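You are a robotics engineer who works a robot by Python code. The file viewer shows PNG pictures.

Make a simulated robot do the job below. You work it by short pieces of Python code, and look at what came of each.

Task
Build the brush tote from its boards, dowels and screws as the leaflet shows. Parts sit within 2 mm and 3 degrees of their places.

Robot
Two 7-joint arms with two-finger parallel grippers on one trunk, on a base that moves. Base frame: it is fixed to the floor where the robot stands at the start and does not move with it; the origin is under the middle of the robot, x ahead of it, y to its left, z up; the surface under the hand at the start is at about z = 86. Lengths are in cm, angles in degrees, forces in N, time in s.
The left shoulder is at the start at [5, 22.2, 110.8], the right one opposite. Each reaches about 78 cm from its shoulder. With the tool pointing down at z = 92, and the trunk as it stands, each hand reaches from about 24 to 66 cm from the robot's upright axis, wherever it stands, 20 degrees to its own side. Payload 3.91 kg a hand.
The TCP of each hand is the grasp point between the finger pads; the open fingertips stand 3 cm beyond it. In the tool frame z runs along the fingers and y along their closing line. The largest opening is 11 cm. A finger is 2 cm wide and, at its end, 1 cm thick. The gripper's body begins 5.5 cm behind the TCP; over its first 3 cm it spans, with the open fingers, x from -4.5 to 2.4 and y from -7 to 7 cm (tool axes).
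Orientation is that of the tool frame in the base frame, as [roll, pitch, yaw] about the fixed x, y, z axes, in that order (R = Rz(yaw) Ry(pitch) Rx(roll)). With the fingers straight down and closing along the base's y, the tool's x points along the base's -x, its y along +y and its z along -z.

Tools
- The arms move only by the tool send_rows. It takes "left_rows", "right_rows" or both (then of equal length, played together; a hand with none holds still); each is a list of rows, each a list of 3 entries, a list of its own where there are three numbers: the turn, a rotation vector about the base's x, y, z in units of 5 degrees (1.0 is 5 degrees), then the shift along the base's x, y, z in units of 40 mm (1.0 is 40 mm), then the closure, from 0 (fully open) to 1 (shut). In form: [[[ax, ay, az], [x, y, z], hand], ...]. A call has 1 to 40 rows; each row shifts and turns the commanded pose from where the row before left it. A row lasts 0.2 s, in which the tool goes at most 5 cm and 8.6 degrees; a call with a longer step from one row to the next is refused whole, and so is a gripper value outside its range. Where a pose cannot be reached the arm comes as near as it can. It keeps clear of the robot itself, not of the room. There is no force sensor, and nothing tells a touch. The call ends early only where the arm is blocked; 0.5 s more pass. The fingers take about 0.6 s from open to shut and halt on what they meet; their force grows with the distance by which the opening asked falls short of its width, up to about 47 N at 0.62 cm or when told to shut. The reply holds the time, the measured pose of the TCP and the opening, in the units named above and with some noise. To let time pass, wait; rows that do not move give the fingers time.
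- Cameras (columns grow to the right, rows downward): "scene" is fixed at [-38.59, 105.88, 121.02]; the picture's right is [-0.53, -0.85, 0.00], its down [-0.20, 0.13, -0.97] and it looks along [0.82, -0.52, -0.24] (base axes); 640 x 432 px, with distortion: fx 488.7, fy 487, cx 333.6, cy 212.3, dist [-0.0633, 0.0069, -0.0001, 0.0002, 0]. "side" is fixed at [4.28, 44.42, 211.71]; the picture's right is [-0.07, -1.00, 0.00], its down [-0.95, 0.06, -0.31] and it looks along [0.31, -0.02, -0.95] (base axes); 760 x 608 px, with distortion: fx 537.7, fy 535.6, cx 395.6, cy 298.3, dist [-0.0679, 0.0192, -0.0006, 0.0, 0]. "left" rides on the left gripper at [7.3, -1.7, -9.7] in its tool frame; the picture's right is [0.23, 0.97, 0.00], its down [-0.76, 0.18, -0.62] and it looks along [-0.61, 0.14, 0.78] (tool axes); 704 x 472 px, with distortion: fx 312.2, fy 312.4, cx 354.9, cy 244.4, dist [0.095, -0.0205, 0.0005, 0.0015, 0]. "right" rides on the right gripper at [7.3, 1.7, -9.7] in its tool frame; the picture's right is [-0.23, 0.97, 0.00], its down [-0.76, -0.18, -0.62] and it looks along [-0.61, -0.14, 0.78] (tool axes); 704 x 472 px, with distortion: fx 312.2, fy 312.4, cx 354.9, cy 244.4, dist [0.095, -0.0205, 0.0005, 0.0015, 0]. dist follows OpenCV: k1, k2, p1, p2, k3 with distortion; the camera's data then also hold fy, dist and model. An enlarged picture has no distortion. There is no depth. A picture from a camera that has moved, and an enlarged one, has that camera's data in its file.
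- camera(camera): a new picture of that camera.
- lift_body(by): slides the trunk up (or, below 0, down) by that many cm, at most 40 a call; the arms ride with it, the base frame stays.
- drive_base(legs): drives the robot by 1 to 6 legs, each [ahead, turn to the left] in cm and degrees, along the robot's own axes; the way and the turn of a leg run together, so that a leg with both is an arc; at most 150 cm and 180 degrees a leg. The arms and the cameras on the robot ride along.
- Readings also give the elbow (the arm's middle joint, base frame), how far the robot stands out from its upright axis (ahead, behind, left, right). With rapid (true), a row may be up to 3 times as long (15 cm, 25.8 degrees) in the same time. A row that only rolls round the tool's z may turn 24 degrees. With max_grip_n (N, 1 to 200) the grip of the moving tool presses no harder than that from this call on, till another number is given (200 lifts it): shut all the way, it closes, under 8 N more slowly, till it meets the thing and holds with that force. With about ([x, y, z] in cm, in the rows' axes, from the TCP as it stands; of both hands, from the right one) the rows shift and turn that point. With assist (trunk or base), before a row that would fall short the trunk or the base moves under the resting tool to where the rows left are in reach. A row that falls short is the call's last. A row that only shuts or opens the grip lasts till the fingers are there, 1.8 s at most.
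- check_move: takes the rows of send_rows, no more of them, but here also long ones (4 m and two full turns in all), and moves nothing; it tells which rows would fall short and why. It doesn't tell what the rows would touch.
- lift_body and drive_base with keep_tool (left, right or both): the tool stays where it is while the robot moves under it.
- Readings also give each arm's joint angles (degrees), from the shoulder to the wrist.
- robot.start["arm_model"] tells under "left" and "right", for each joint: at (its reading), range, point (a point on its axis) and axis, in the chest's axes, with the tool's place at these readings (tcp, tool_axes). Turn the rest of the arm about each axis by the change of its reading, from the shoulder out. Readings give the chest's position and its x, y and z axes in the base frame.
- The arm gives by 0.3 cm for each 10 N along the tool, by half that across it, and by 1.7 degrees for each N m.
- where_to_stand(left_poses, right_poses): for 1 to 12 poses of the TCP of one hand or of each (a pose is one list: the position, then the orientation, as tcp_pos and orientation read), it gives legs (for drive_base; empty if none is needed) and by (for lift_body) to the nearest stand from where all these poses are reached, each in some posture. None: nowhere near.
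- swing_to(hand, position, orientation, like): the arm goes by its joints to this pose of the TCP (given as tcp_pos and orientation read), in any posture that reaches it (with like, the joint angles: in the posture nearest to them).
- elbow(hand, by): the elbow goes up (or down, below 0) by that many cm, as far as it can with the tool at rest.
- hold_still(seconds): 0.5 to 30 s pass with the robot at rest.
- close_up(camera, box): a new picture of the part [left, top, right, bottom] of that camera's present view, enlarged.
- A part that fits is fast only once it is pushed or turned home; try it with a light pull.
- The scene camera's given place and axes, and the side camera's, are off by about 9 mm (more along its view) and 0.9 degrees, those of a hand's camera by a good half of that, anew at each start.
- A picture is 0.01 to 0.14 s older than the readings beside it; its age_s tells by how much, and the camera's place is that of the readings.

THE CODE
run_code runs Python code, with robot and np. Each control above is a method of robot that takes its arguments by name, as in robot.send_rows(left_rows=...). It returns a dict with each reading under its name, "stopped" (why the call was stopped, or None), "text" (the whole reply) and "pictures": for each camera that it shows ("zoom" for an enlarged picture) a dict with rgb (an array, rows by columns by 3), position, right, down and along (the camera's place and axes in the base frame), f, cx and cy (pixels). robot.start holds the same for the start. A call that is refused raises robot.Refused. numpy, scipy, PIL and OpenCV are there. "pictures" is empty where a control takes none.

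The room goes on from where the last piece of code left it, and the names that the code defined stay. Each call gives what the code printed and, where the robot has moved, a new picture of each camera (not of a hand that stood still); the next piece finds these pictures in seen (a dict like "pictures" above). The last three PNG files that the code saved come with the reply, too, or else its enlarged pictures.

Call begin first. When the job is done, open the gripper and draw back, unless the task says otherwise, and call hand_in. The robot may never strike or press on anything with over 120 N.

Request:
begin()

```text
The code runs in /workdir/runs/start0.
t: 0.0
left_tcp_pos: [24.38, 36.44, 115.02]
left_orientation: [-179.9, 0.0, 180.0]
left_grip_width: 10.98
left_joint angles: [28.4, 116.6, 7.5, 118.6, -49.2, 108.4, -149.7]
left_elbow: [0.3, 48.84, 123.68]
right_tcp_pos: [40.18, 4.08, 110.03]
right_orientation: [-180.0, 0.1, -180.0]
right_grip_width: 10.99
right_joint angles: [100.3, 2.0, -67.1, 79.7, 96.7, -114.5, 81.2]
right_elbow: [34.13, -21.31, 116.74]
trunk travel left (down, up): [-35.0, 13.2]
robot x, y, heading: [0.26, -0.04, 0.0]
stands out: [44.7, 29.3, 56.0, 29.3]
chest position: [-0.07, 0.1, 110.81]
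chest axes: [[1.0, 0.0, 0.0], [0.0, 1.0, 0.0], [0.0, 0.0, 1.0]]
at 0 s; pictures: scene, right, left, side
```

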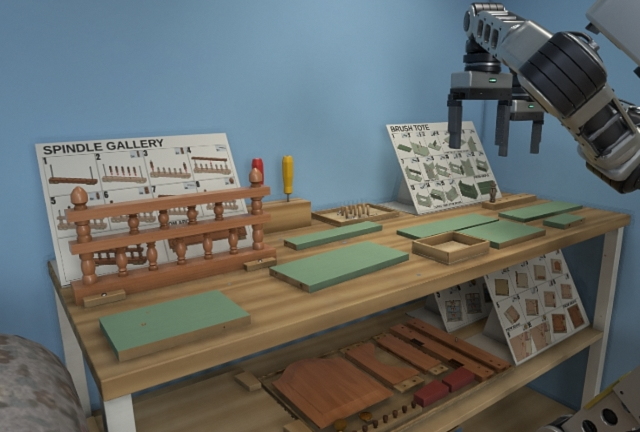

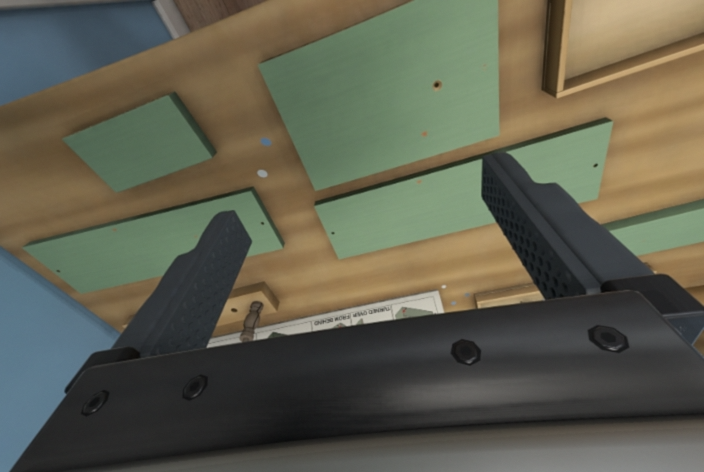

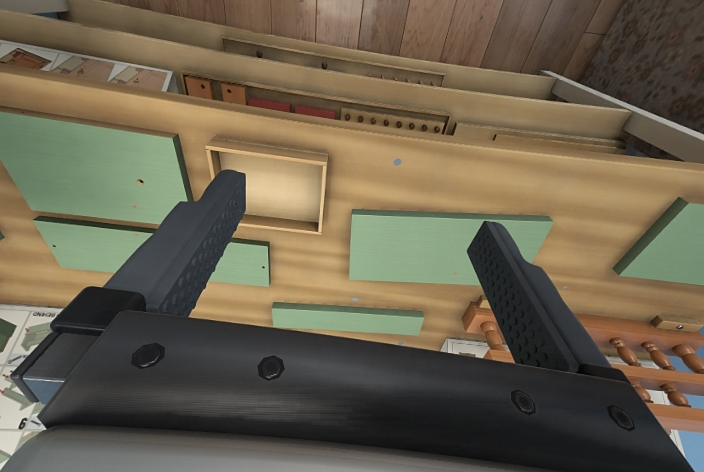

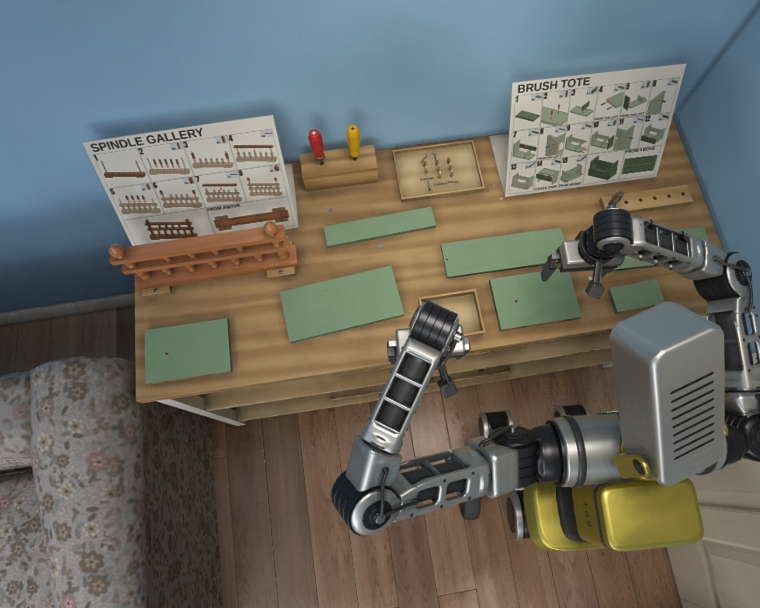

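```python
from PIL import Image
import cv2
print(robot.start.keys())
print(robot.start['arm_model'])
def save(p,name):
    Image.fromarray(np.asarray(p['rgb']).astype(np.uint8)).save(name)
r=robot.close_up(camera='side',box=[495,55,695,205]); save(r['pictures']['zoom'],'a.png'); print(r['pictures']['zoom']['rgb'].shape)
r=robot.close_up(camera='scene',box=[375,110,515,220]); save(r['pictures']['zoom'],'b.png')
r=robot.close_up(camera='side',box=[290,110,500,220]); save(r['pictures']['zoom'],'c.png')
print({k:v for k,v in r['pictures']['zoom'].items() if k!='rgb'})
```

```text
dict_keys(['stopped', 'text', 't', 'left_tcp_pos', 'left_orientation', 'left_grip_width', 'left_joint angles', 'left_elbow', 'right_tcp_pos', 'right_orientation', 'right_grip_width', 'right_joint angles', 'right_elbow', 'trunk travel left (down, up)', 'robot x, y, heading', 'stands out', 'chest position', 'chest axes', 'pictures', 'arm_model'])
{'left': {'at': [28.39, 116.6, 7.52, 118.58, -49.15, 108.42, -149.7], 'range': [[-66.0, 170.0], [-23.0, 147.0], [-147.0, 147.0], [2.0, 144.0], [-164.0, 164.0], [-115.0, 115.0], [-172.0, 172.0]], 'point': [[5.0, 15.78, 0.0], [5.0, 22.22, 0.0], [3.1, 30.21, 3.52], [0.3, 48.72, 12.87], [8.25, 45.82, 17.02], [24.29, 36.43, 23.21], [24.29, 36.43, 17.71]], 'axis': [[0.0, -1.0, 0.0], [0.8798, 0.0, 0.4754], [0.2128, -0.8942, -0.3939], [0.5365, 0.4439, -0.7177], [-0.8189, 0.4792, -0.3158], [0.5051, 0.8631, 0.0], [0.0001, -0.0001, 1.0]], 'slides': [False, False, False, False, False, False, False], 'tcp': [24.29, 36.43, 4.21], 'tool_axes': [[-1.0, 0.0007, 0.0001], [0.0007, 1.0, 0.0001], [-0.0001, 0.0001, -1.0]]}, 'right': {'at': [100.29, 2.04, -67.1, 79.69, 96.7, -114.47, 81.21], 'range': [[-66.0, 170.0], [-23.0, 147.0], [-147.0, 147.0], [2.0, 144.0], [-164.0, 164.0],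 [-115.0, 115.0], [-172.0, 172.0]], 'point': [[5.0, -15.78, 0.0], [5.0, -22.22, 0.0], [13.78, -22.54, 1.59], [34.19, -21.44, 6.09], [37.42, -13.55, 10.12], [40.15, 4.06, 18.24], [40.15, 4.06, 12.74]], 'axis': [[0.0, -1.0, 0.0], [0.1787, 0.0, -0.9839], [0.9833, -0.0356, 0.1785], [-0.1782, -0.3888, 0.9039], [0.1394, 0.8994, 0.4143], [0.9882, -0.1531, -0.0001], [-0.0001, 0.0001, -1.0]], 'slides': [False, False, False, False, False, False, False], 'tcp': [40.15, 4.06, -0.76], 'tool_axes': [[-1.0, 0.0003, 0.0001], [0.0003, 1.0, 0.0001], [-0.0001, 0.0001, -1.0]]}}
(607, 760, 3)
{'position': array([  4.28,  44.42, 211.71]), 'right': array([-0.0654, -0.9979,  0.    ]), 'down': array([-0.9488,  0.0621, -0.3096]), 'along': array([ 0.309 , -0.0202, -0.9509]), 'f': 1926.4, 'cx': 382.1, 'cy': 786.3, 'age_s': 0.047}
at 0 s; pictures: a.png, b.png, c.png
```

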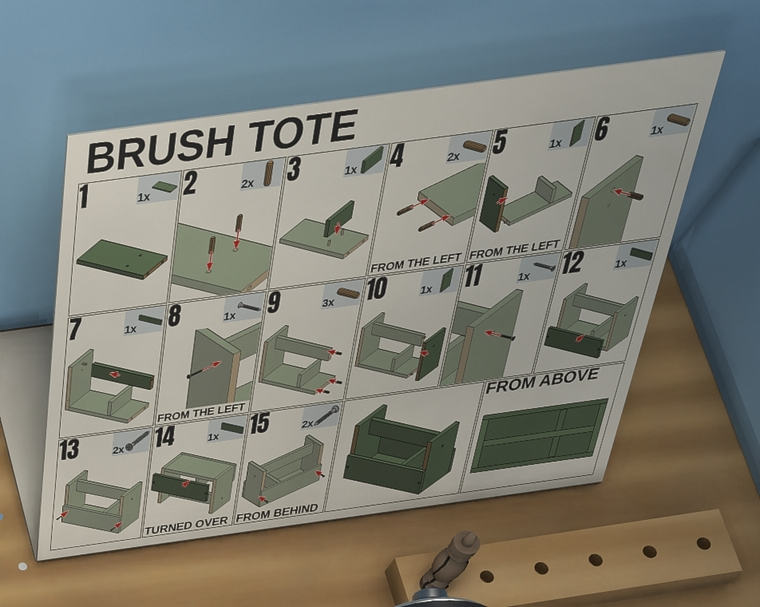

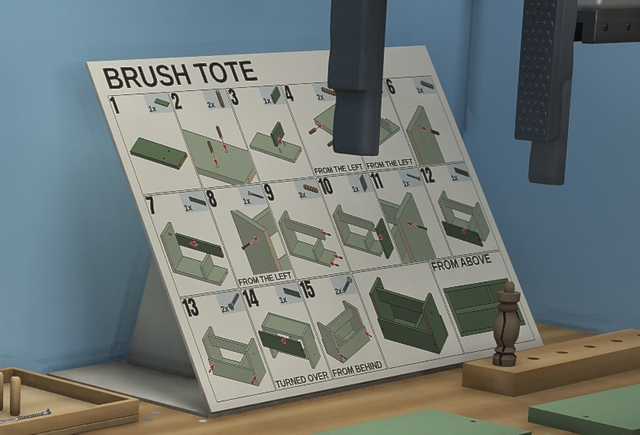

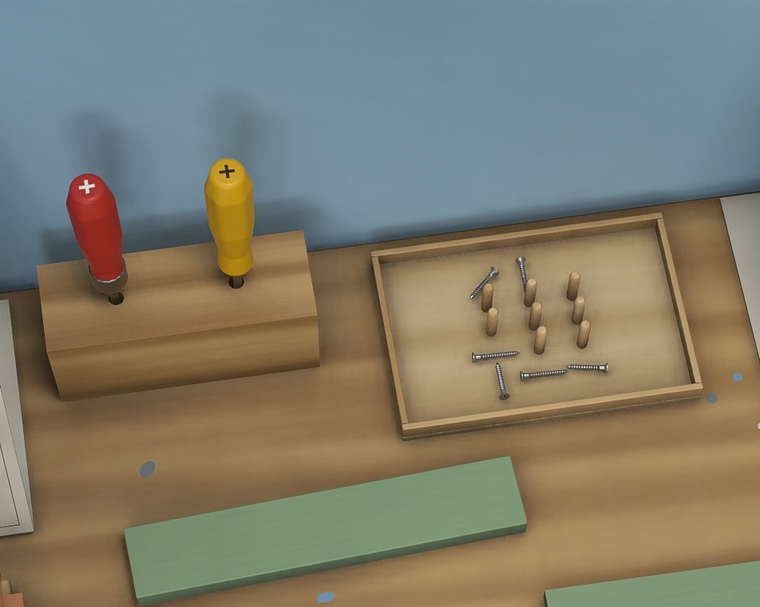

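```python
def zoom(cam,box,name=None):
    r=robot.close_up(camera=cam,box=[int(b) for b in box]); p=r['pictures']['zoom']
    if name: save(p,name)
    return p
zoom('side',[508,85,608,165],'a.png')
zoom('side',[585,70,685,150],'b.png')
zoom('side',[505,125,605,205],'c.png')
```

```text
at 0 s; pictures: a.png, b.png, c.png
```

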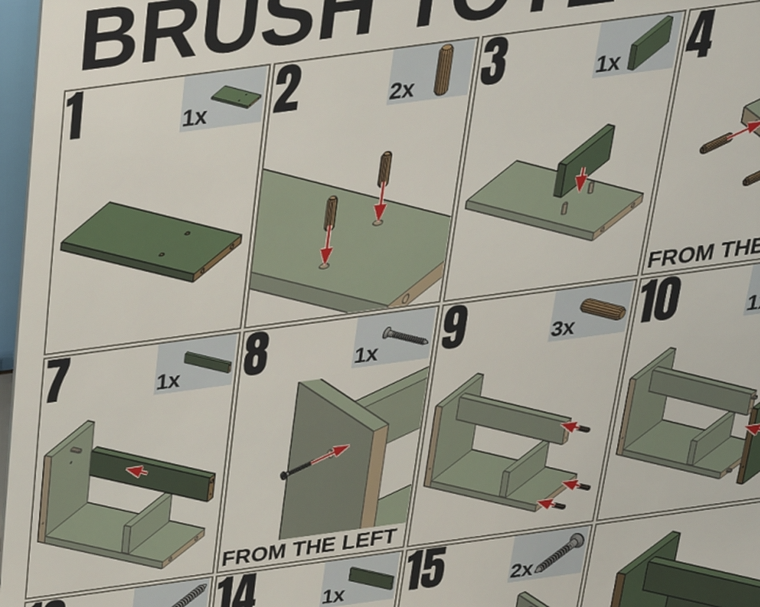

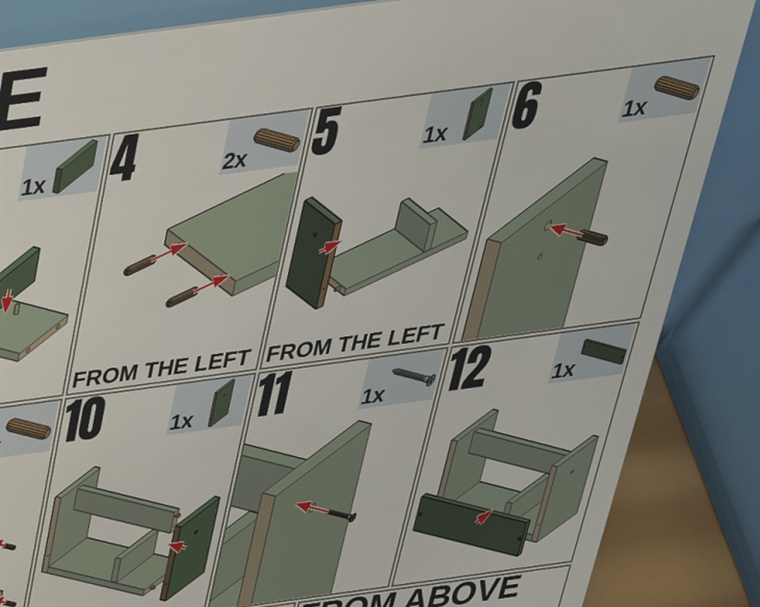

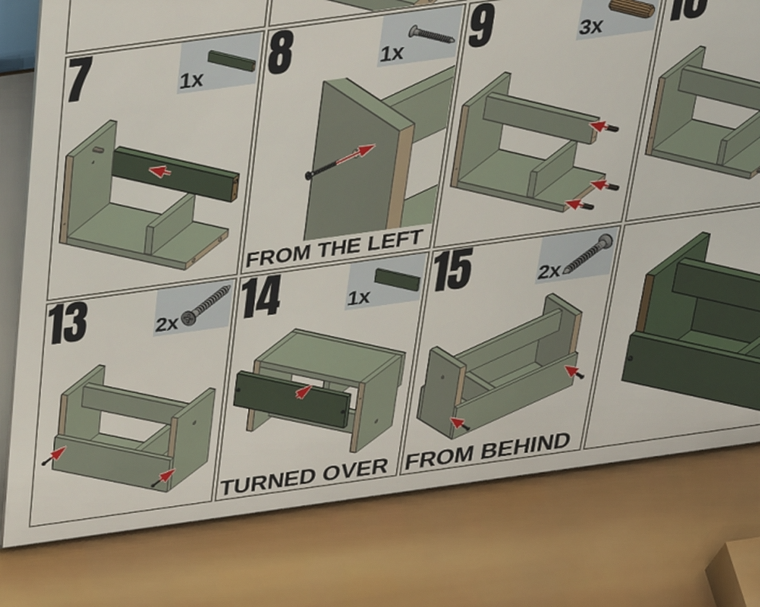

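```python
zoom('side',[575,130,675,200],'a.png')
zoom('side',[130,180,430,400],'b.png')
zoom('side',[410,160,730,370],'c.png')
```

```text
at 0 s; pictures: a.png, b.png, c.png
```

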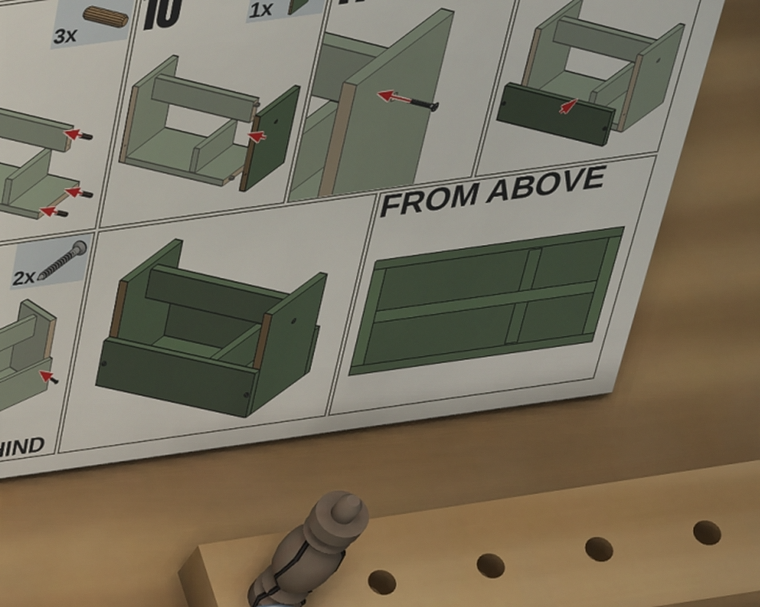

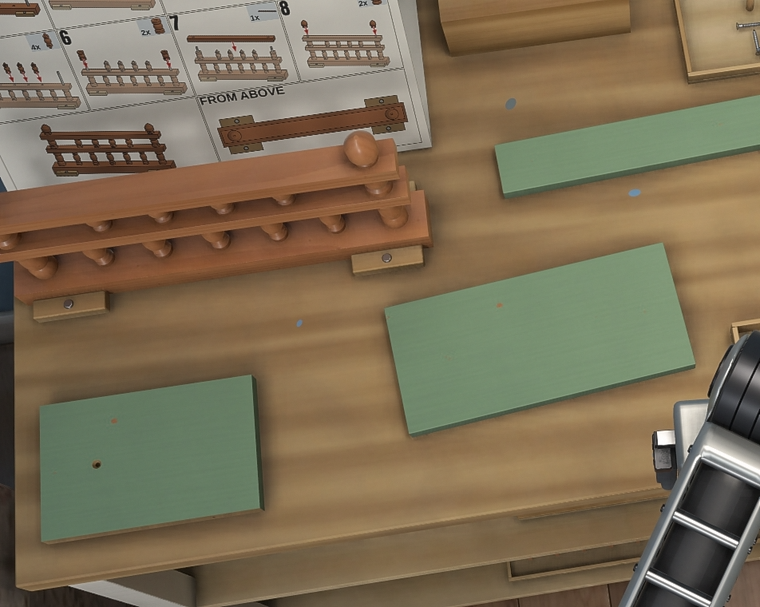

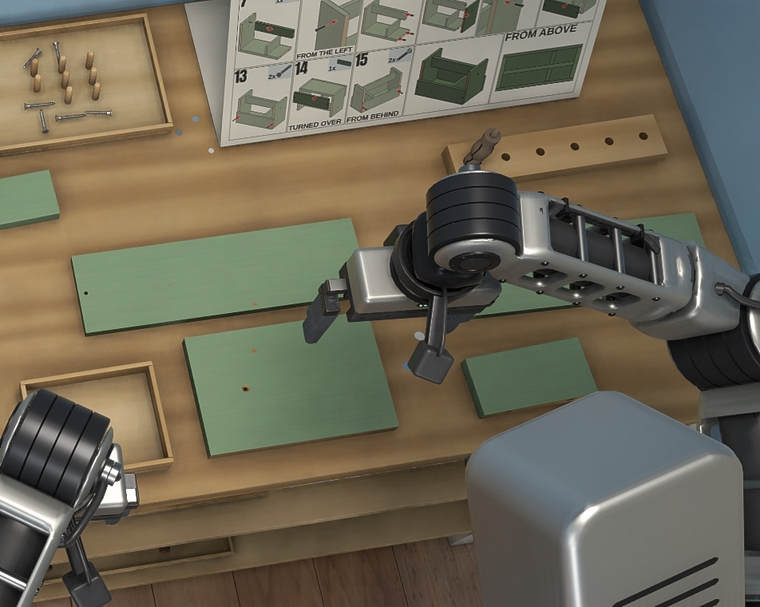

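```python
import time
from scipy.spatial.transform import Rotation as Rot
from scipy.optimize import least_squares
np.set_printoptions(precision=3,suppress=True,linewidth=160)
P0=robot.start['pictures']
for k,v in P0.items(): print(k,{a:b for a,b in v.items() if a!='rgb'})
def Kof(p): return np.array([[p['f'],0,p['cx']],[0,p.get('fy',p['f']),p['cy']],[0,0,1.]])
def ray(p,uv):
    uv=np.array(uv,float).reshape(-1,1,2)
    d=np.array(p.get('dist',[0]*5),float)
    n=cv2.undistortPointsIter(uv,Kof(p),d,None,None,(3,50,1e-9)).reshape(-1,2)
    D=n[:,:1]*np.array(p['right'])+n[:,1:]*np.array(p['down'])+np.array(p['along'])
    return np.array(p['position'],float),D
def onz(p,uv,z):
    o,D=ray(p,uv); t=(z-o[2])/D[:,2]; return o+D*t[:,None]
def proj(p,X):
    X=np.array(X,float).reshape(-1,3)-np.array(p['position'])
    C=np.stack([X@np.array(p['right']),X@np.array(p['down']),X@np.array(p['along'])],1)
    return cv2.projectPoints(C,np.zeros(3),np.zeros(3),Kof(p),np.array(p.get('dist',[0]*5),float))[0].reshape(-1,2)
s=P0['side']
for n,uv,z in [('bench',[(137,401),(133,270),(676,120),(735,300)],86),('endA',[(146,331),(229,319),(231,371),(146,382)],87.5),('base',[(281,291),(392,266),(404,314),(290,340)],87.5),
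 ('handle',[(324,227),(433,208),(437,226),(328,245)],87.5),('slat1',[(441,245),(561,228),(447,277)],87),('endB',[(489,279),(581,316),(500,329)],87.5),('div',[(610,288),(657,280),(665,301),(617,311)],87.5),
 ('tray',[(393,150),(476,140),(485,187),(402,198)],88),('tray2',[(420,296),(475,289),(483,331)],88),('drivers',[(322,163),(355,158)],91)]:
    print(n,onz(s,uv,z).round(1).tolist())
```

```text
scene {'position': array([-38.59, 105.88, 121.02]), 'right': array([-0.534, -0.845,  0.   ]), 'down': array([-0.2  ,  0.127, -0.972]), 'along': array([ 0.821, -0.519, -0.237]), 'f': 488.7, 'cx': 333.6, 'cy': 212.3, 'fy': 487.0, 'dist': array([-0.063,  0.007, -0.   ,  0.   ,  0.   ]), 'model': 'radial', 'age_s': 0.045}
right {'position': array([ 32.76,   5.9 , 119.79]), 'right': array([ 0.228,  0.974, -0.001]), 'down': array([ 0.761, -0.178,  0.624]), 'along': array([ 0.607, -0.143, -0.782]), 'f': 312.2, 'cx': 354.9, 'cy': 244.4, 'fy': 312.4, 'dist': array([ 0.095, -0.021,  0.001,  0.002,  0.   ]), 'model': 'radial', 'age_s': 0.03}
left {'position': array([ 16.93,  34.65, 124.82]), 'right': array([-0.226,  0.974,  0.001]), 'down': array([0.762, 0.176, 0.623]), 'along': array([ 0.606,  0.141, -0.782]), 'f': 312.2, 'cx': 354.9, 'cy': 244.4, 'fy': 312.4, 'dist': array([ 0.095, -0.021,  0.001,  0.002,  0.   ]), 'model': 'radial', 'age_s': 0.037}
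side {'position': array([  4.28,  44.42, 211.71]), 'right': array([-0.065, -0.998,  0.   ]), 'down': array([-0.949,  0.062, -0.31 ]), 'along': array([ 0.309, -0.02 , -0.951]), 'f': 537.7, 'cx': 395.6, 'cy': 298.3, 'fy': 535.6, 'dist': array([-0.068,  0.019, -0.001,  0.   ,  0.   ]), 'model': 'radial', 'age_s': 0.047}
bench [[23.6, 104.1, 86.0], [57.1, 107.9, 86.0], [93.1, -41.0, 86.0], [39.1, -43.5, 86.0]]
endA [[40.2, 102.5, 87.5], [42.0, 82.3, 87.5], [29.2, 81.5, 87.5], [27.8, 101.6, 87.5]]
base [[48.4, 69.6, 87.5], [53.1, 42.1, 87.5], [40.5, 40.0, 87.5], [35.8, 67.5, 87.5]]
handle [[65.0, 58.7, 87.5], [68.5, 30.6, 87.5], [63.3, 30.0, 87.5], [59.9, 57.8, 87.5]]
slat1 [[58.2, 29.4, 87.0], [61.0, -1.9, 87.0], [49.5, 28.7, 87.0]]
endB [[48.1, 18.5, 87.5], [37.2, -2.7, 87.5], [35.3, 17.4, 87.5]]
div [[43.8, -11.3, 87.5], [45.2, -23.6, 87.5], [39.6, -24.4, 87.5], [37.8, -11.9, 87.5]]
tray [[86.3, 39.8, 88.0], [88.0, 17.2, 88.0], [73.5, 16.5, 88.0], [71.7, 38.4, 88.0]]
tray2 [[44.7, 35.9, 88.0], [45.6, 22.3, 88.0], [34.9, 21.6, 88.0]]
drivers [[81.6, 58.4, 91.0], [82.5, 49.9, 91.0]]
at 0 s; pictures: none, as the robot has not moved
```

```python
L=[]
for i in range(8):
    r=robot.hold_still(seconds=0.5)
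    L.append(list(r['left_tcp_pos'])+list(r['left_orientation'])+list(r['right_tcp_pos'])+list(r['right_orientation'])+[r['left_grip_width']])
print(np.array(L)); print(r['text']); print({k:v for k,v in r.items() if k not in('text',)})
r=robot.camera(camera='left'); print(r.keys()); print(r['text'])
```

```text
[[  24.38   36.44  115.01 -179.9     0.    179.9    40.18    4.08  110.02 -180.      0.1  -180.     10.98]
 [  24.38   36.44  115.01 -179.9     0.    180.     40.18    4.08  110.02 -180.      0.1  -180.     10.98]
 [  24.38   36.44  115.02 -179.9     0.    180.     40.18    4.08  110.03 -180.      0.1  -180.     10.98]
 [  24.38   36.44  115.02 -179.9     0.    180.     40.18    4.08  110.03 -180.      0.1  -180.     10.98]
 [  24.38   36.44  115.02 -179.9     0.    180.     40.18    4.08  110.03 -180.      0.1  -180.     10.98]
 [  24.38   36.44  115.02 -179.9     0.    180.     40.18    4.08  110.03 -180.      0.1  -180.     10.98]
 [  24.38   36.44  115.02 -179.9     0.    180.     40.18    4.08  110.03 -180.      0.1  -180.     10.98]
 [  24.38   36.44  115.02 -179.9     0.    180.     40.18    4.08  110.03 -180.      0.1  -180.     10.98]]
t: 4.1
left_tcp_pos: [24.38, 36.44, 115.02]
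left_orientation: [-179.9, 0.0, 180.0]
left_grip_width: 10.98
left_joint angles: [28.4, 116.6, 7.5, 118.6, -49.2, 108.4, -149.7]
left_elbow: [0.3, 48.84, 123.68]
right_tcp_pos: [40.18, 4.08, 110.03]
right_orientation: [-180.0, 0.1, -180.0]
right_grip_width: 10.99
right_joint angles: [100.3, 2.0, -67.1, 79.7, 96.7, -114.5, 81.2]
right_elbow: [34.13, -21.31, 116.74]
trunk travel left (down, up): [-35.0, 13.2]
robot x, y, heading: [0.26, -0.04, 0.0]
stands out: [44.7, 29.3, 56.0, 29.3]
chest position: [-0.07, 0.1, 110.81]
chest axes: [[1.0, 0.0, 0.0], [0.0, 1.0, 0.0], [0.0, 0.0, 1.0]]
{'stopped': None, 't': 4.1, 'left_tcp_pos': [24.38, 36.44, 115.02], 'left_orientation': [-179.9, 0.0, 180.0], 'left_grip_width': 10.98, 'left_joint angles': [28.4, 116.6, 7.5, 118.6, -49.2, 108.4, -149.7], 'left_elbow': [0.3, 48.84, 123.68], 'right_tcp_pos': [40.18, 4.08, 110.03], 'right_orientation': [-180.0, 0.1, -180.0], 'right_grip_width': 10.99, 'right_joint angles': [100.3, 2.0, -67.1, 79.7, 96.7, -114.5, 81.2], 'right_elbow': [34.13, -21.31, 116.74], 'trunk travel left (down, up)': [-35.0, 13.2], 'robot x, y, heading': [0.26, -0.04, 0.0], 'stands out': [44.7, 29.3, 56.0, 29.3], 'chest position': [-0.07, 0.1, 110.81], 'chest axes': [[1.0, 0.0, 0.0], [0.0, 1.0, 0.0], [0.0, 0.0, 1.0]], 'pictures': {}}
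dict_keys(['stopped', 'text', 'taken', 'pictures'])
taken
at 4 s; pictures: scene, side
```

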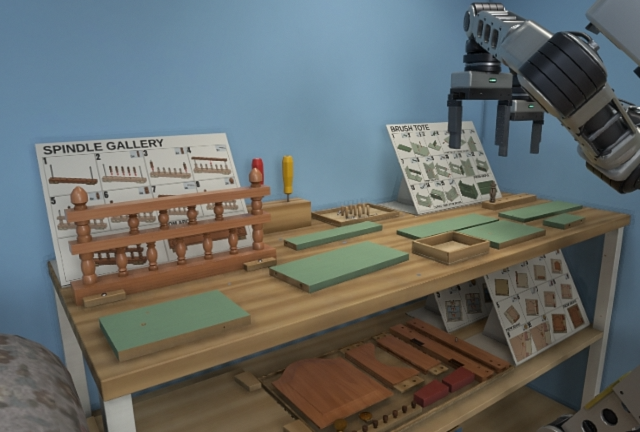

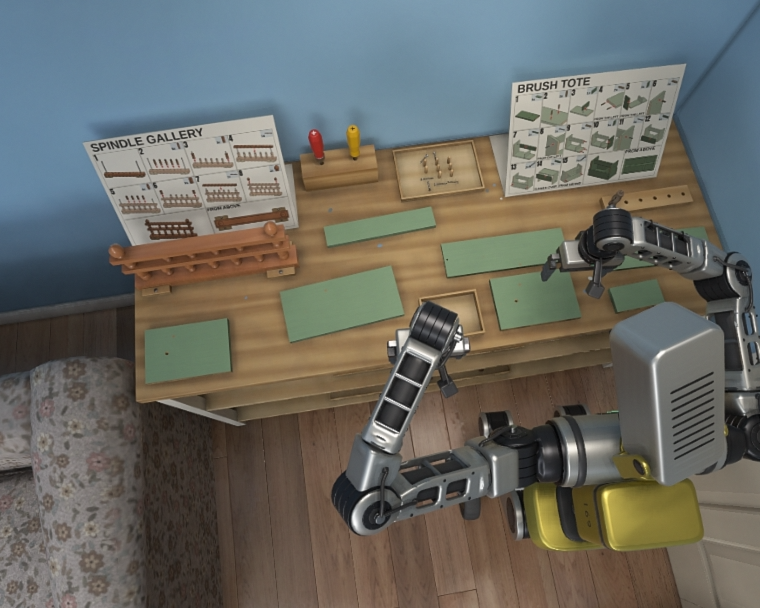

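```python
zoom('side',[420,330,760,600],'a.png')
zoom('scene',[380,230,640,432],'b.png')
zoom('scene',[230,140,410,260],'c.png')
for kw in [dict(right_poses=[[80,28,90,180,0,180]]),dict(left_poses=[[82,55,105,180,0,180]]),dict(right_poses=[[80,28,90,180,0,180]],left_poses=[[82,55,105,180,0,180]])]:
    try: print(robot.where_to_stand(**kw)['text'])
    except Exception as e: print(e)
print(onz(s,[(495,425),(570,410),(520,515)],8))
print(onz(s,[(137,401),(300,378),(380,366),(500,348),(610,333)],86))
```

```text
legs: None
by: None
legs: None
by: None
legs: None
by: None
[[ 18.377   6.434   8.   ]
 [ 21.839 -22.554   8.   ]
 [-13.879   1.147   8.   ]]
[[ 23.628 104.14   86.   ]
 [ 26.836  65.496  86.   ]
 [ 28.506  46.534  86.   ]
 [ 30.957  17.629  86.   ]
 [ 32.807  -9.736  86.   ]]
at 4 s; pictures: scene, side, a.png, b.png, c.png
```

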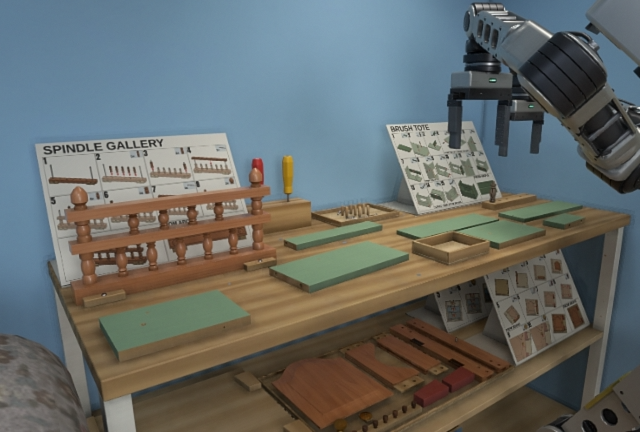

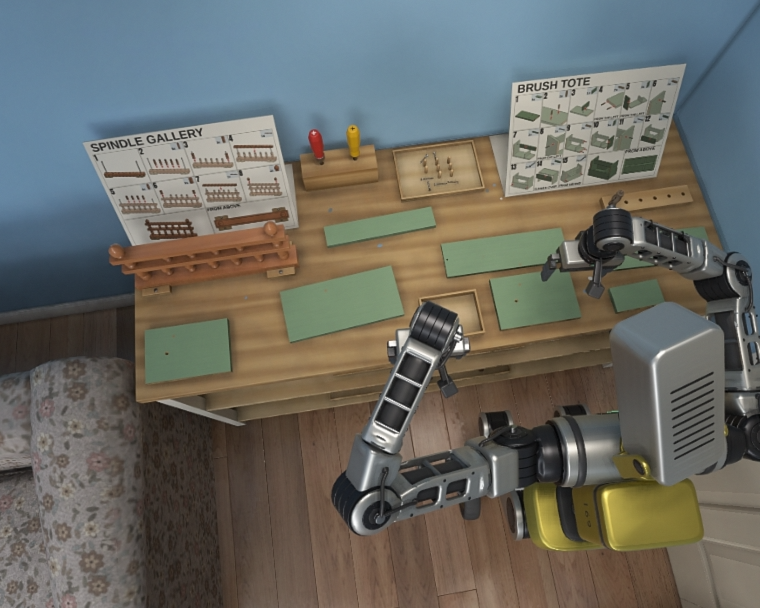

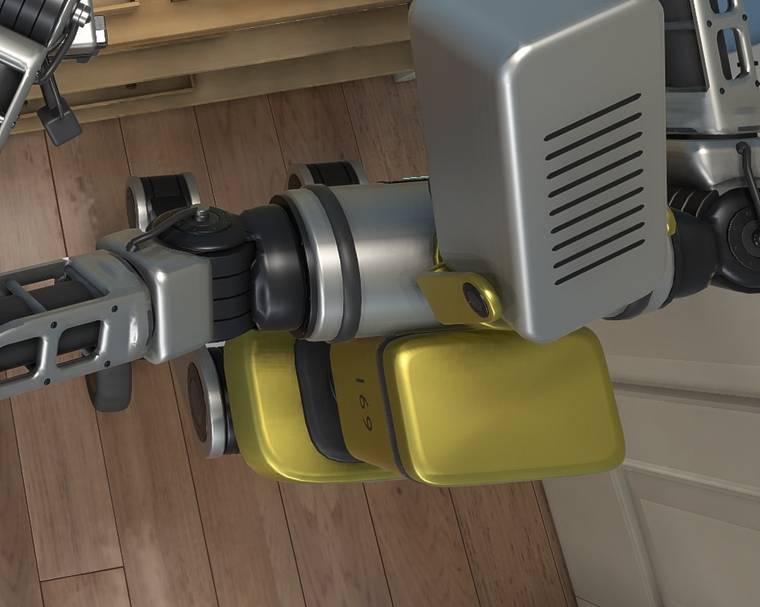

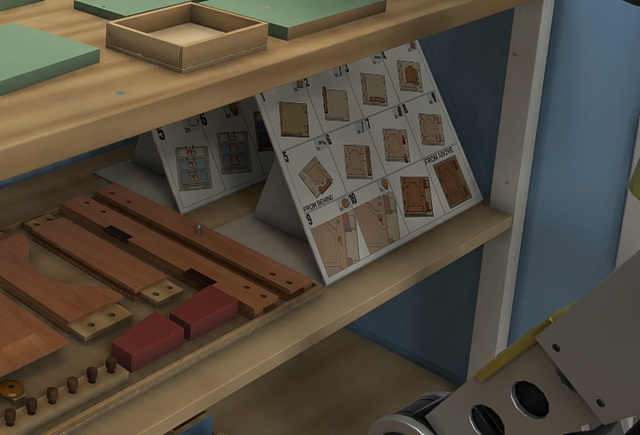

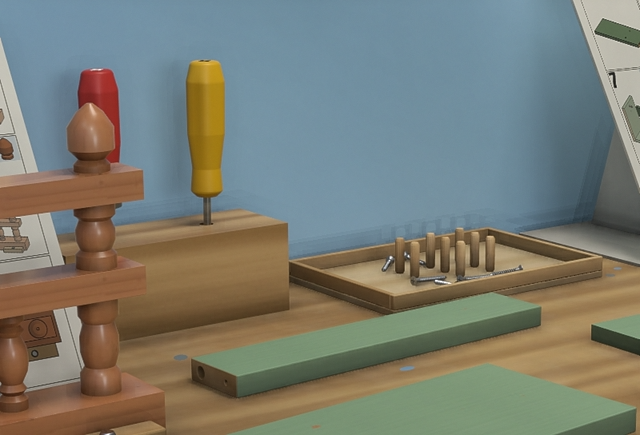

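```python
lib = r'''
import numpy as np, cv2, time, pickle
from PIL import Image
from scipy.spatial.transform import Rotation as Rot
from scipy.optimize import least_squares
def rv(ax,deg):
    ax=np.array(ax,float); return Rot.from_rotvec(ax/np.linalg.norm(ax)*np.radians(deg)).as_matrix()
Rx=lambda d:rv([1,0,0],d); Ry=lambda d:rv([0,1,0],d); Rz=lambda d:rv([0,0,1],d)
def eul2R(e): return Rot.from_euler('xyz',e,degrees=True).as_matrix()
def R2eul(R):
    import warnings
    with warnings.catch_warnings():
        warnings.simplefilter('ignore'); return Rot.from_matrix(R).as_euler('xyz',degrees=True)
def logR(R): return np.degrees(Rot.from_matrix(R).as_rotvec())
def expR(v): return Rot.from_rotvec(np.radians(np.array(v,float))).as_matrix()
def unit(v):
    v=np.array(v,float); return v/np.linalg.norm(v)
def A(*v): return np.array(v,float)
def frame(z,x):
    z=unit(z); x=np.array(x,float); x=unit(x-z*(x@z)); return np.stack([x,np.cross(z,x),z],1)
AM=robot.start['arm_model']
def _rod(a,t):
    K=np.array([[0,-a[2],a[1]],[a[2],0,-a[0]],[-a[1],a[0],0]]); return np.eye(3)+np.sin(t)*K+(1-np.cos(t))*K@K
_AM={h:dict(ax=[unit(a) for a in m['axis']],pt=np.array(m['point']),at=np.array(m['at']),tcp=np.array(m['tcp']),R=Rot.from_matrix(np.array(m['tool_axes']).T).as_matrix(),lo=np.array(m['range'])[:,0],hi=np.array(m['range'])[:,1]) for h,m in AM.items()}
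def fk(h,q,full=False):
    m=_AM[h]; R=np.eye(3); t=np.zeros(3); pts=[];axs=[]
    for i in range(7):
        pts.append(R@m['pt'][i]+t); axs.append(R@m['ax'][i])
        Ri=_rod(m['ax'][i],np.radians(q[i]-m['at'][i])); ti=m['pt'][i]-Ri@m['pt'][i]
        t=R@ti+t; R=R@Ri
    p=R@m['tcp']+t; Rt=R@m['R']
    return (p,Rt,np.array(pts),np.array(axs)) if full else (p,Rt)
def ik1(h,p,R,q0,it=60,center=0.0):
    m=_AM[h]; q=np.array(q0,float); mid=(m['lo']+m['hi'])/2; half=(m['hi']-m['lo'])/2
    for k in range(it):
        pc,Rc,pts,axs=fk(h,q,True)
        e=np.r_[p-pc,20*Rot.from_matrix(R@Rc.T).as_rotvec()]
        if np.linalg.norm(e)<0.01 and (center==0 or k>it-10): return q,True
        J=np.r_[np.cross(axs,pc-pts).T,20*axs.T]
        Ji=J.T@np.linalg.inv(J@J.T+0.5*np.eye(6))
        dq=np.degrees(Ji@e)
        if center and k<it-12:
            u=(q-mid)/half; dq+=(np.eye(7)-np.linalg.pinv(J)@J)@(-center*u**7)
        dq*=min(1,20/max(1e-9,abs(dq).max()))
        q=np.clip(q+dq,m['lo'],m['hi'])
    return q,np.linalg.norm(e)<0.05
S=dict(robot.start)
def upd(r):
    for k,v in r.items():
        if k not in('pictures',): S[k]=v
    return r
def pose(h): return np.array(S[h+'_tcp_pos'],float),eul2R(S[h+'_orientation'])
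def joints(h): return np.array(S[h+'_joint angles'],float)
def chest(): return np.array(S['chest position'],float),Rz(S['robot x, y, heading'][2])
def margin(h,q):
    m=_AM[h]; return np.minimum(q-m['lo'],m['hi']-q)
def iks(h,p,R,ch=None,n=24,seed=0,center=15):
    c,Rc=ch or chest(); pl=Rc.T@(np.array(p)-c); Rl=Rc.T@R; m=_AM[h]; rg=np.random.default_rng(seed); out=[]
    for i in range(n):
        q0=joints(h) if i==0 else m['lo']+(m['hi']-m['lo'])*rg.uniform(.1,.9,7)
        q,ok=ik1(h,pl,Rl,q0,it=70,center=center)
        if ok and not any(abs(q-o[1]).max()<20 for o in out):
            out.append((margin(h,q).min(),q,c+Rc@fk(h,q,True)[2][3]))
    return sorted(out,key=lambda o:-o[0])
def show_iks(*a,**k):
    o=iks(*a,**k)
    for mg,q,el in o[:5]: print('   margin %.0f'%mg,q.round(0),'elbow',el.round(0))
    if not o: print('   none')
    return o
def save(p,name):
    Image.fromarray(np.asarray(p['rgb'] if isinstance(p,dict) else p).astype(np.uint8)).save(name)
def st(hs=('left','right')):
    for h in ([hs] if isinstance(hs,str) else hs):
        p,R=pose(h); print(h,p.round(2),'z',R[:,2].round(3),'x',R[:,0].round(3),'w',S[h+'_grip_width'],'q',joints(h).round(0))
'''
open('lib1.py','w').write(lib); exec(lib)
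def Rdown(yaw=0,tilt=0,flip=False):
    # tool down, tilted towards heading yaw; flip=False: camera on the near side, True: camera on top/far side
    R=Rz(yaw)@Ry(-tilt)@np.diag([-1.,1,-1])
    return R@Rz(180) if flip else R
for tilt in (20,30,45,60):
  for fl in (True,):
    for h,p in (('right',[80,28,91]),('left',[80,28,91]),('left',[82,55,102])):
        r=robot.where_to_stand(**{h+'_poses':[list(p)+list(R2eul(Rdown(4.6,tilt,fl)))]}); print(tilt,h,p,r['text'].replace('\n',' '))
for yaw in (0,90,180,-90):
    r=robot.where_to_stand(left_poses=[[82,55,102]+list(R2eul(Rdown(yaw,0)))]); print(yaw,r['text'].replace('\n',' '))
for x in (66,70,74,78):
    r=robot.where_to_stand(left_poses=[[x,35,92]+list(R2eul(Rdown(0,0)))]); print(x,r['text'].replace('\n',' '))
```

```text
20 right [80, 28, 91] legs: [[0.0, -90.0], [-30.0, 0.0], [0.0, 150.0]] by: 0.0
20 left [80, 28, 91] legs: [[0.0, -90.0], [-15.0, 0.0], [0.0, 30.0]] by: 0.0
20 left [82, 55, 102] legs: None by: None
30 right [80, 28, 91] legs: [[0.0, -90.0], [-30.0, 0.0], [0.0, 150.0]] by: 0.0
30 left [80, 28, 91] legs: [[0.0, -90.0], [-15.0, 0.0], [0.0, 30.0]] by: 0.0
30 left [82, 55, 102] legs: [[0.0, -90.0], [-30.0, 0.0], [0.0, 30.0]] by: 10.0
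45 right [80, 28, 91] legs: [[0.0, -90.0], [-22.5, 0.0], [0.0, 150.0]] by: 0.0
45 left [80, 28, 91] legs: [[0.0, -90.0], [-7.5, 0.0], [0.0, 30.0]] by: 0.0
45 left [82, 55, 102] legs: [[0.0, -90.0], [-30.0, 0.0], [0.0, 30.0]] by: 0.0
60 right [80, 28, 91] legs: [[0.0, -90.0], [-15.0, 0.0], [0.0, 150.0]] by: 0.0
60 left [80, 28, 91] legs: [[0.0, -90.0], [-7.5, 0.0], [0.0, 60.0]] by: -10.0
60 left [82, 55, 102] legs: [[0.0, -90.0], [-30.0, 0.0], [0.0, 30.0]] by: 0.0
0 legs: None by: None
90 legs: None by: None
180 legs: None by: None
-90 legs: None by: None
66 legs: [[0.0, -90.0], [-15.0, 0.0], [0.0, 30.0]] by: 0.0
70 legs: [[0.0, -90.0], [-22.5, 0.0], [0.0, 30.0]] by: 0.0
74 legs: [[0.0, -90.0], [-22.5, 0.0], [0.0, 30.0]] by: 0.0
78 legs: None by: None
at 4 s; pictures: scene, side
```

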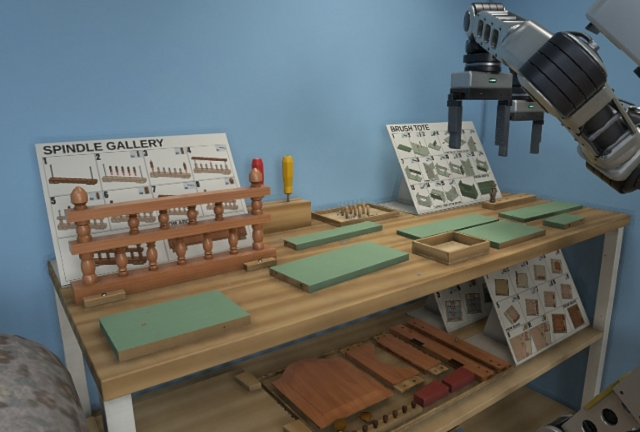

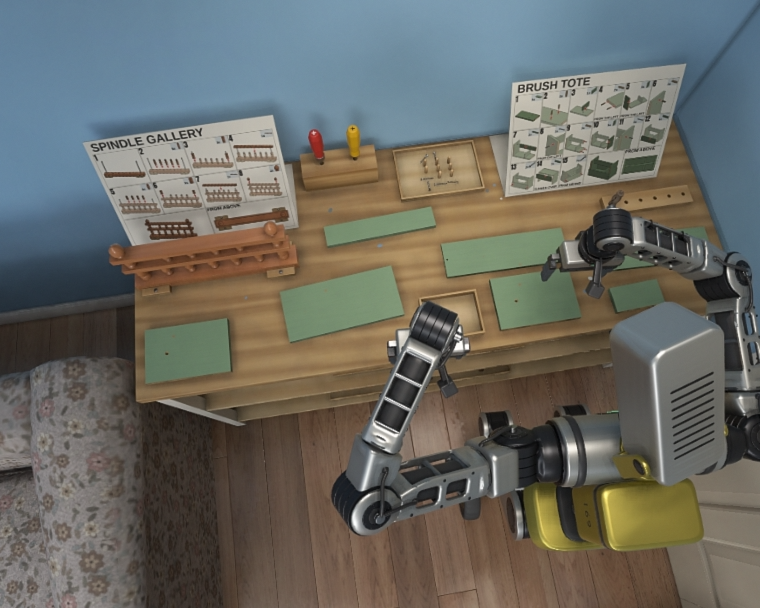

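```python
lib2 = r'''
G={'left':0.0,'right':0.0}
def w2c(w): return float(np.clip(1-w/11.0,0,1))
def mkrows(p0,R0,p1,R1,g,v=2.5,w=6.0,n=None,ease=True):
    d=np.array(p1,float)-p0; r=logR(R1@R0.T)
    if n is None:
        n=int(np.ceil(max(np.linalg.norm(d)/v,np.linalg.norm(r)/w,1)))
    f=np.ones(n)
    if ease and n>=3: f=np.r_[0.5,np.ones(n-1),0.5]
    f=f/f.sum()
    return [[(r*k/5).tolist(),(d*k/4).tolist(),float(g)] for k in f]
def zrow(g): return [[0,0,0],[0,0,0],float(g)]
def send(rows_by_hand,**kw):
    n=max(len(r) for r in rows_by_hand.values())
    rb={h:r+[zrow(r[-1][2])]*(n-len(r)) for h,r in rows_by_hand.items()}
    for i in range(0,n,40):
        r=upd(robot.send_rows(**{h+'_rows':x[i:i+40] for h,x in rb.items()},**kw))
        if r['stopped']:
            print('STOPPED:',r['stopped']); break
    return r
class Stop(Exception): pass
def check(h,rows):
    t=robot.check_move(**{h+'_rows':rows})['text']; return t
def move(h,p=None,R=None,g=None,v=2.5,w=6.0,fix=0,tol=0.6,**kw):
    p0,R0=pose(h); p=p0 if p is None else np.array(p,float); R=R0 if R is None else R
    if g is not None: G[h]=g
    r=send({h:mkrows(p0,R0,p,R,G[h],v,w)},**kw)
    for i in range(fix):
        p0,R0=pose(h)
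        if r['stopped'] or np.linalg.norm(p-p0)>1: break
        if np.linalg.norm(p-p0)<0.025 and np.linalg.norm(logR(R@R0.T))<0.12: break
        r=send({h:mkrows(p0,R0,p,R,G[h],v,w)+[zrow(G[h])]},**kw)
    p0,R0=pose(h); e=np.linalg.norm(p-p0); er=np.linalg.norm(logR(R@R0.T))
    if r['stopped'] or e>tol or er>4:
        print(r['text']); raise Stop('move short: %.2f cm %.1f deg'%(e,er))
    return r
def rel(h,d=(0,0,0),r=(0,0,0),g=None,v=2.5,w=6.0,n=None,**kw):
    if g is not None: G[h]=g
    return send({h:mkrows(np.zeros(3),np.eye(3),np.array(d,float),expR(r),G[h],v,w,n=n)},**kw)
def grip(h,g,**kw):
    G[h]=g; r=send({h:[zrow(g)]},**kw); return S[h+'_grip_width']
def swing(h,p,R,like=None):
    kw=dict(hand=h,position=[float(x) for x in p],orientation=[float(x) for x in R2eul(R)])
    if like is not None: kw['like']=[float(x) for x in like]
    r=upd(robot.swing_to(**kw))
    if r['stopped']: print(r['text']); raise Stop('swing')
    return r
def wait(s=0.5): return upd(robot.hold_still(seconds=s))
'''
open('lib2.py','w').write(lib2); exec(lib2)
upd(robot.hold_still(seconds=0.5))
p,R=pose('right')
print(check('right',mkrows(p,R,p+A(0,-5,3),Ry(15)@R,0)))
r=move('right',p+A(0,-5,3),Ry(15)@R); print(r['text']); st()
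print(r['pictures'].keys())
pp=robot.camera(camera='right')['pictures']['right']; print({k:(v.tolist() if hasattr(v,'tolist') else v) for k,v in pp.items() if k!='rgb'})
```

```text
every row is in reach
t: 5.8
left_tcp_pos: [24.38, 36.45, 115.02]
left_orientation: [-179.9, 0.0, 180.0]
left_grip_width: 10.98
left_joint angles: [28.2, 116.8, 7.8, 118.3, -48.9, 108.5, -149.8]
left_elbow: [0.23, 48.62, 123.74]
right_tcp_pos: [40.23, -1.02, 113.0]
right_orientation: [179.9, -15.1, -179.9]
right_grip_width: 10.99
right_joint angles: [109.4, 9.0, -77.4, 71.3, 119.6, -115.5, 73.0]
right_elbow: [32.58, -24.87, 121.28]
right joints allow a turn about the tool's z of: [120.0, -240.0]
trunk travel left (down, up): [-35.0, 13.2]
robot x, y, heading: [0.26, -0.04, 0.0]
stands out: [50.1, 29.3, 56.0, 31.7]
chest position: [0.01, -0.01, 110.66]
chest axes: [[1.0, 0.0, -0.0001], [0.0, 1.0, -0.0001], [0.0001, 0.0001, 1.0]]
left [ 24.38  36.45 115.02] z [-0.    -0.002 -1.   ] x [-1.  0.  0.] w 10.98 q [  28.  117.    8.  118.  -49.  108. -150.]
right [ 40.23  -1.02 113.  ] z [-0.261  0.001 -0.965] x [-0.965 -0.002  0.261] w 10.99 q [ 109.    9.  -77.   71.  120. -116.   73.]
dict_keys([])
{'position': [35.61, 0.64, 124.51], 'right': [0.2175, 0.9743, -0.0582], 'down': [0.8985, -0.1765, 0.402], 'along': [0.3814, -0.1397, -0.9138], 'f': 312.2, 'cx': 354.9, 'cy': 244.4, 'fy': 312.4, 'dist': [0.095, -0.0205, 0.0005, 0.0015, 0.0], 'model': 'radial', 'age_s': 0.039}
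at 6 s; pictures: scene, right, side
```

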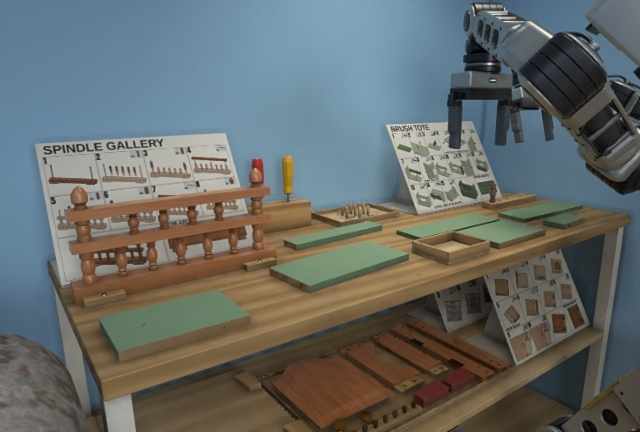

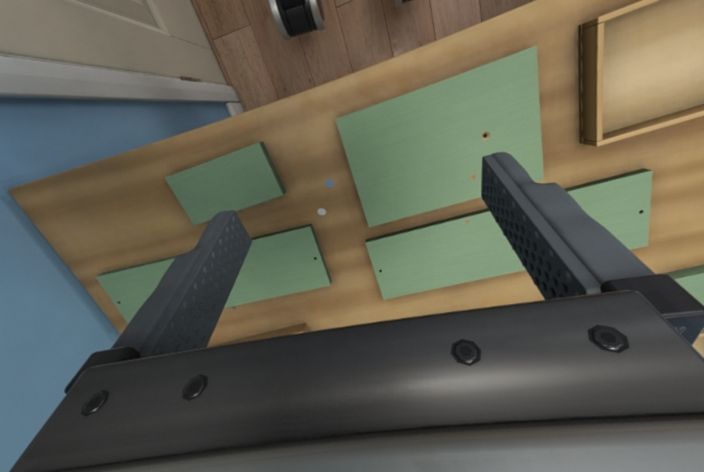

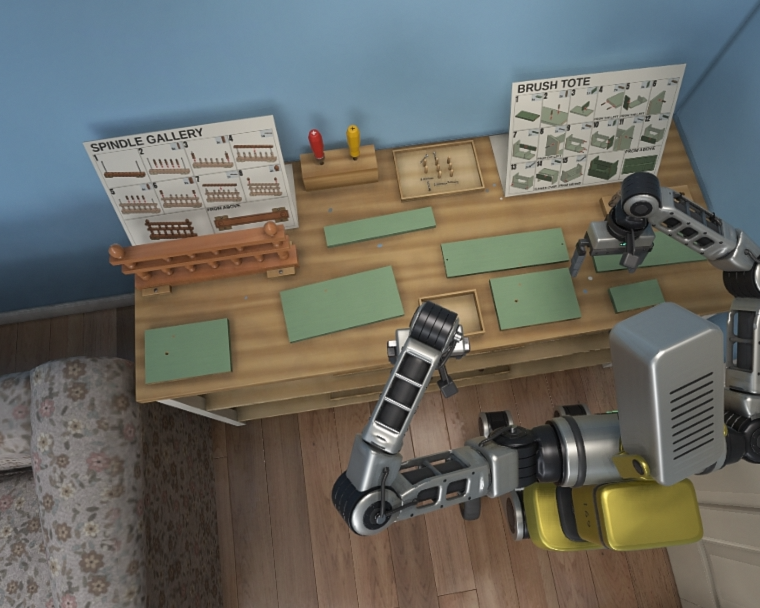

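```python
lib3 = r'''
PICS=[]
def snap(h,box=None,name=None):
    r=robot.camera(camera=h) if box is None else robot.close_up(camera=h,box=[int(round(b)) for b in box])
    p=dict(r['pictures'][h if box is None else 'zoom']); p['cam']=h; p['box']=box
    p['tcp']={k:pose(k) for k in('left','right')}; p['q']={k:joints(k) for k in('left','right')}; p['w']={k:S[k+'_grip_width'] for k in('left','right')}
    p['id']=len(PICS); PICS.append(p)
    if name: save(p,name)
    return p
def camT(p):
    R=np.stack([p['right'],p['down'],p['along']],1); return np.array(p['position'],float),Rot.from_matrix(R).as_matrix()
def montage(ims,cols,name,scale=1.0):
    ims=[np.asarray(i['rgb'] if isinstance(i,dict) else i).astype(np.uint8) for i in ims]
    if scale!=1: ims=[cv2.resize(i,None,fx=scale,fy=scale,interpolation=cv2.INTER_AREA if scale<1 else cv2.INTER_CUBIC) for i in ims]
    H=max(i.shape[0] for i in ims); W=max(i.shape[1] for i in ims); rows=(len(ims)+cols-1)//cols
    M=np.zeros((rows*H,cols*W,3),np.uint8)
    for k,i in enumerate(ims): M[k//cols*H:k//cols*H+i.shape[0],k%cols*W:k%cols*W+i.shape[1]]=i
    save(M,name)
'''
open('lib3.py','w').write(lib3); exec(lib3)
calR=[]
plist=[((44,-2,102),0,0),((46,2,98),0,-20),((42,-6,100),40,0),((46,-8,104),70,-10),((48,-4,100),100,-15),((44,2,104),-35,0),((46,6,100),-70,-10),((44,0,106),-100,-20),((40,-3,100),0,20),((48,-3,106),10,-30)]
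for P,yaw,tilt in plist:
    R=Rdown(yaw,tilt); p0,R0=pose('right')
    t=check('right',mkrows(p0,R0,A(*P),R,0))
    if 'every row' not in t: print(P,yaw,tilt,t[:200]); continue
    move('right',P,R,v=3,w=8); wait(0.5); st('right'); calR.append(snap('right'))
montage(calR,3,'a.png',0.6)
```

```text
right [ 43.9   -1.85 102.1 ] z [ 0.003  0.    -1.   ] x [-1.    -0.002 -0.003] w 10.99 q [106.  16. -92.  88. 105. -93.  72.]
right [45.99  1.85 97.89] z [-0.344 -0.    -0.939] x [-0.939  0.     0.344] w 10.99 q [  97.    1.  -92.   56.  114. -103.   58.]
right [ 41.91  -5.85 100.05] z [-0.    -0.002 -1.   ] x [-0.768 -0.64   0.002] w 10.99 q [102.  25. -90.  98. 102. -94.  34.]
right [ 46.04  -8.11 104.03] z [-0.061 -0.155 -0.986] x [-0.34  -0.925  0.167] w 10.99 q [ 108.   18.  -93.   81.  106. -105.   -7.]
right [48.12 -4.07 99.94] z [ 0.048 -0.263 -0.964] x [ 0.174 -0.948  0.267] w 10.99 q [ 107.    8. -100.   76.   99. -100.  -35.]
right [ 44.16   2.13 104.07] z [ 0.003 -0.002 -1.   ] x [-0.817  0.576 -0.003] w 10.99 q [ 116.    7. -102.   80.  117.  -88.  104.]
right [45.71  6.01 99.98] z [-0.062  0.159 -0.985] x [-0.34   0.925  0.17 ] w 10.99 q [ 111.    4. -105.   73.  121.  -78.  134.]
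right [ 44.12  -0.02 105.94] z [ 0.062  0.336 -0.94 ] x [0.162 0.926 0.342] w 10.99 q [ 121.   23. -105.   94.  123.  -67.  165.]
right [ 39.96  -2.99 100.02] z [ 0.335  0.002 -0.942] x [-0.942  0.005 -0.335] w 10.99 q [ 121.   20. -107.  114.   94.  -74.   92.]
right [ 47.9   -2.98 105.98] z [-0.487 -0.093 -0.869] x [-0.855 -0.154  0.495] w 10.99 q [ 116.  -12. -143.   32.  162. -115.   22.]
at 32 s; pictures: scene, right, side, a.png
```

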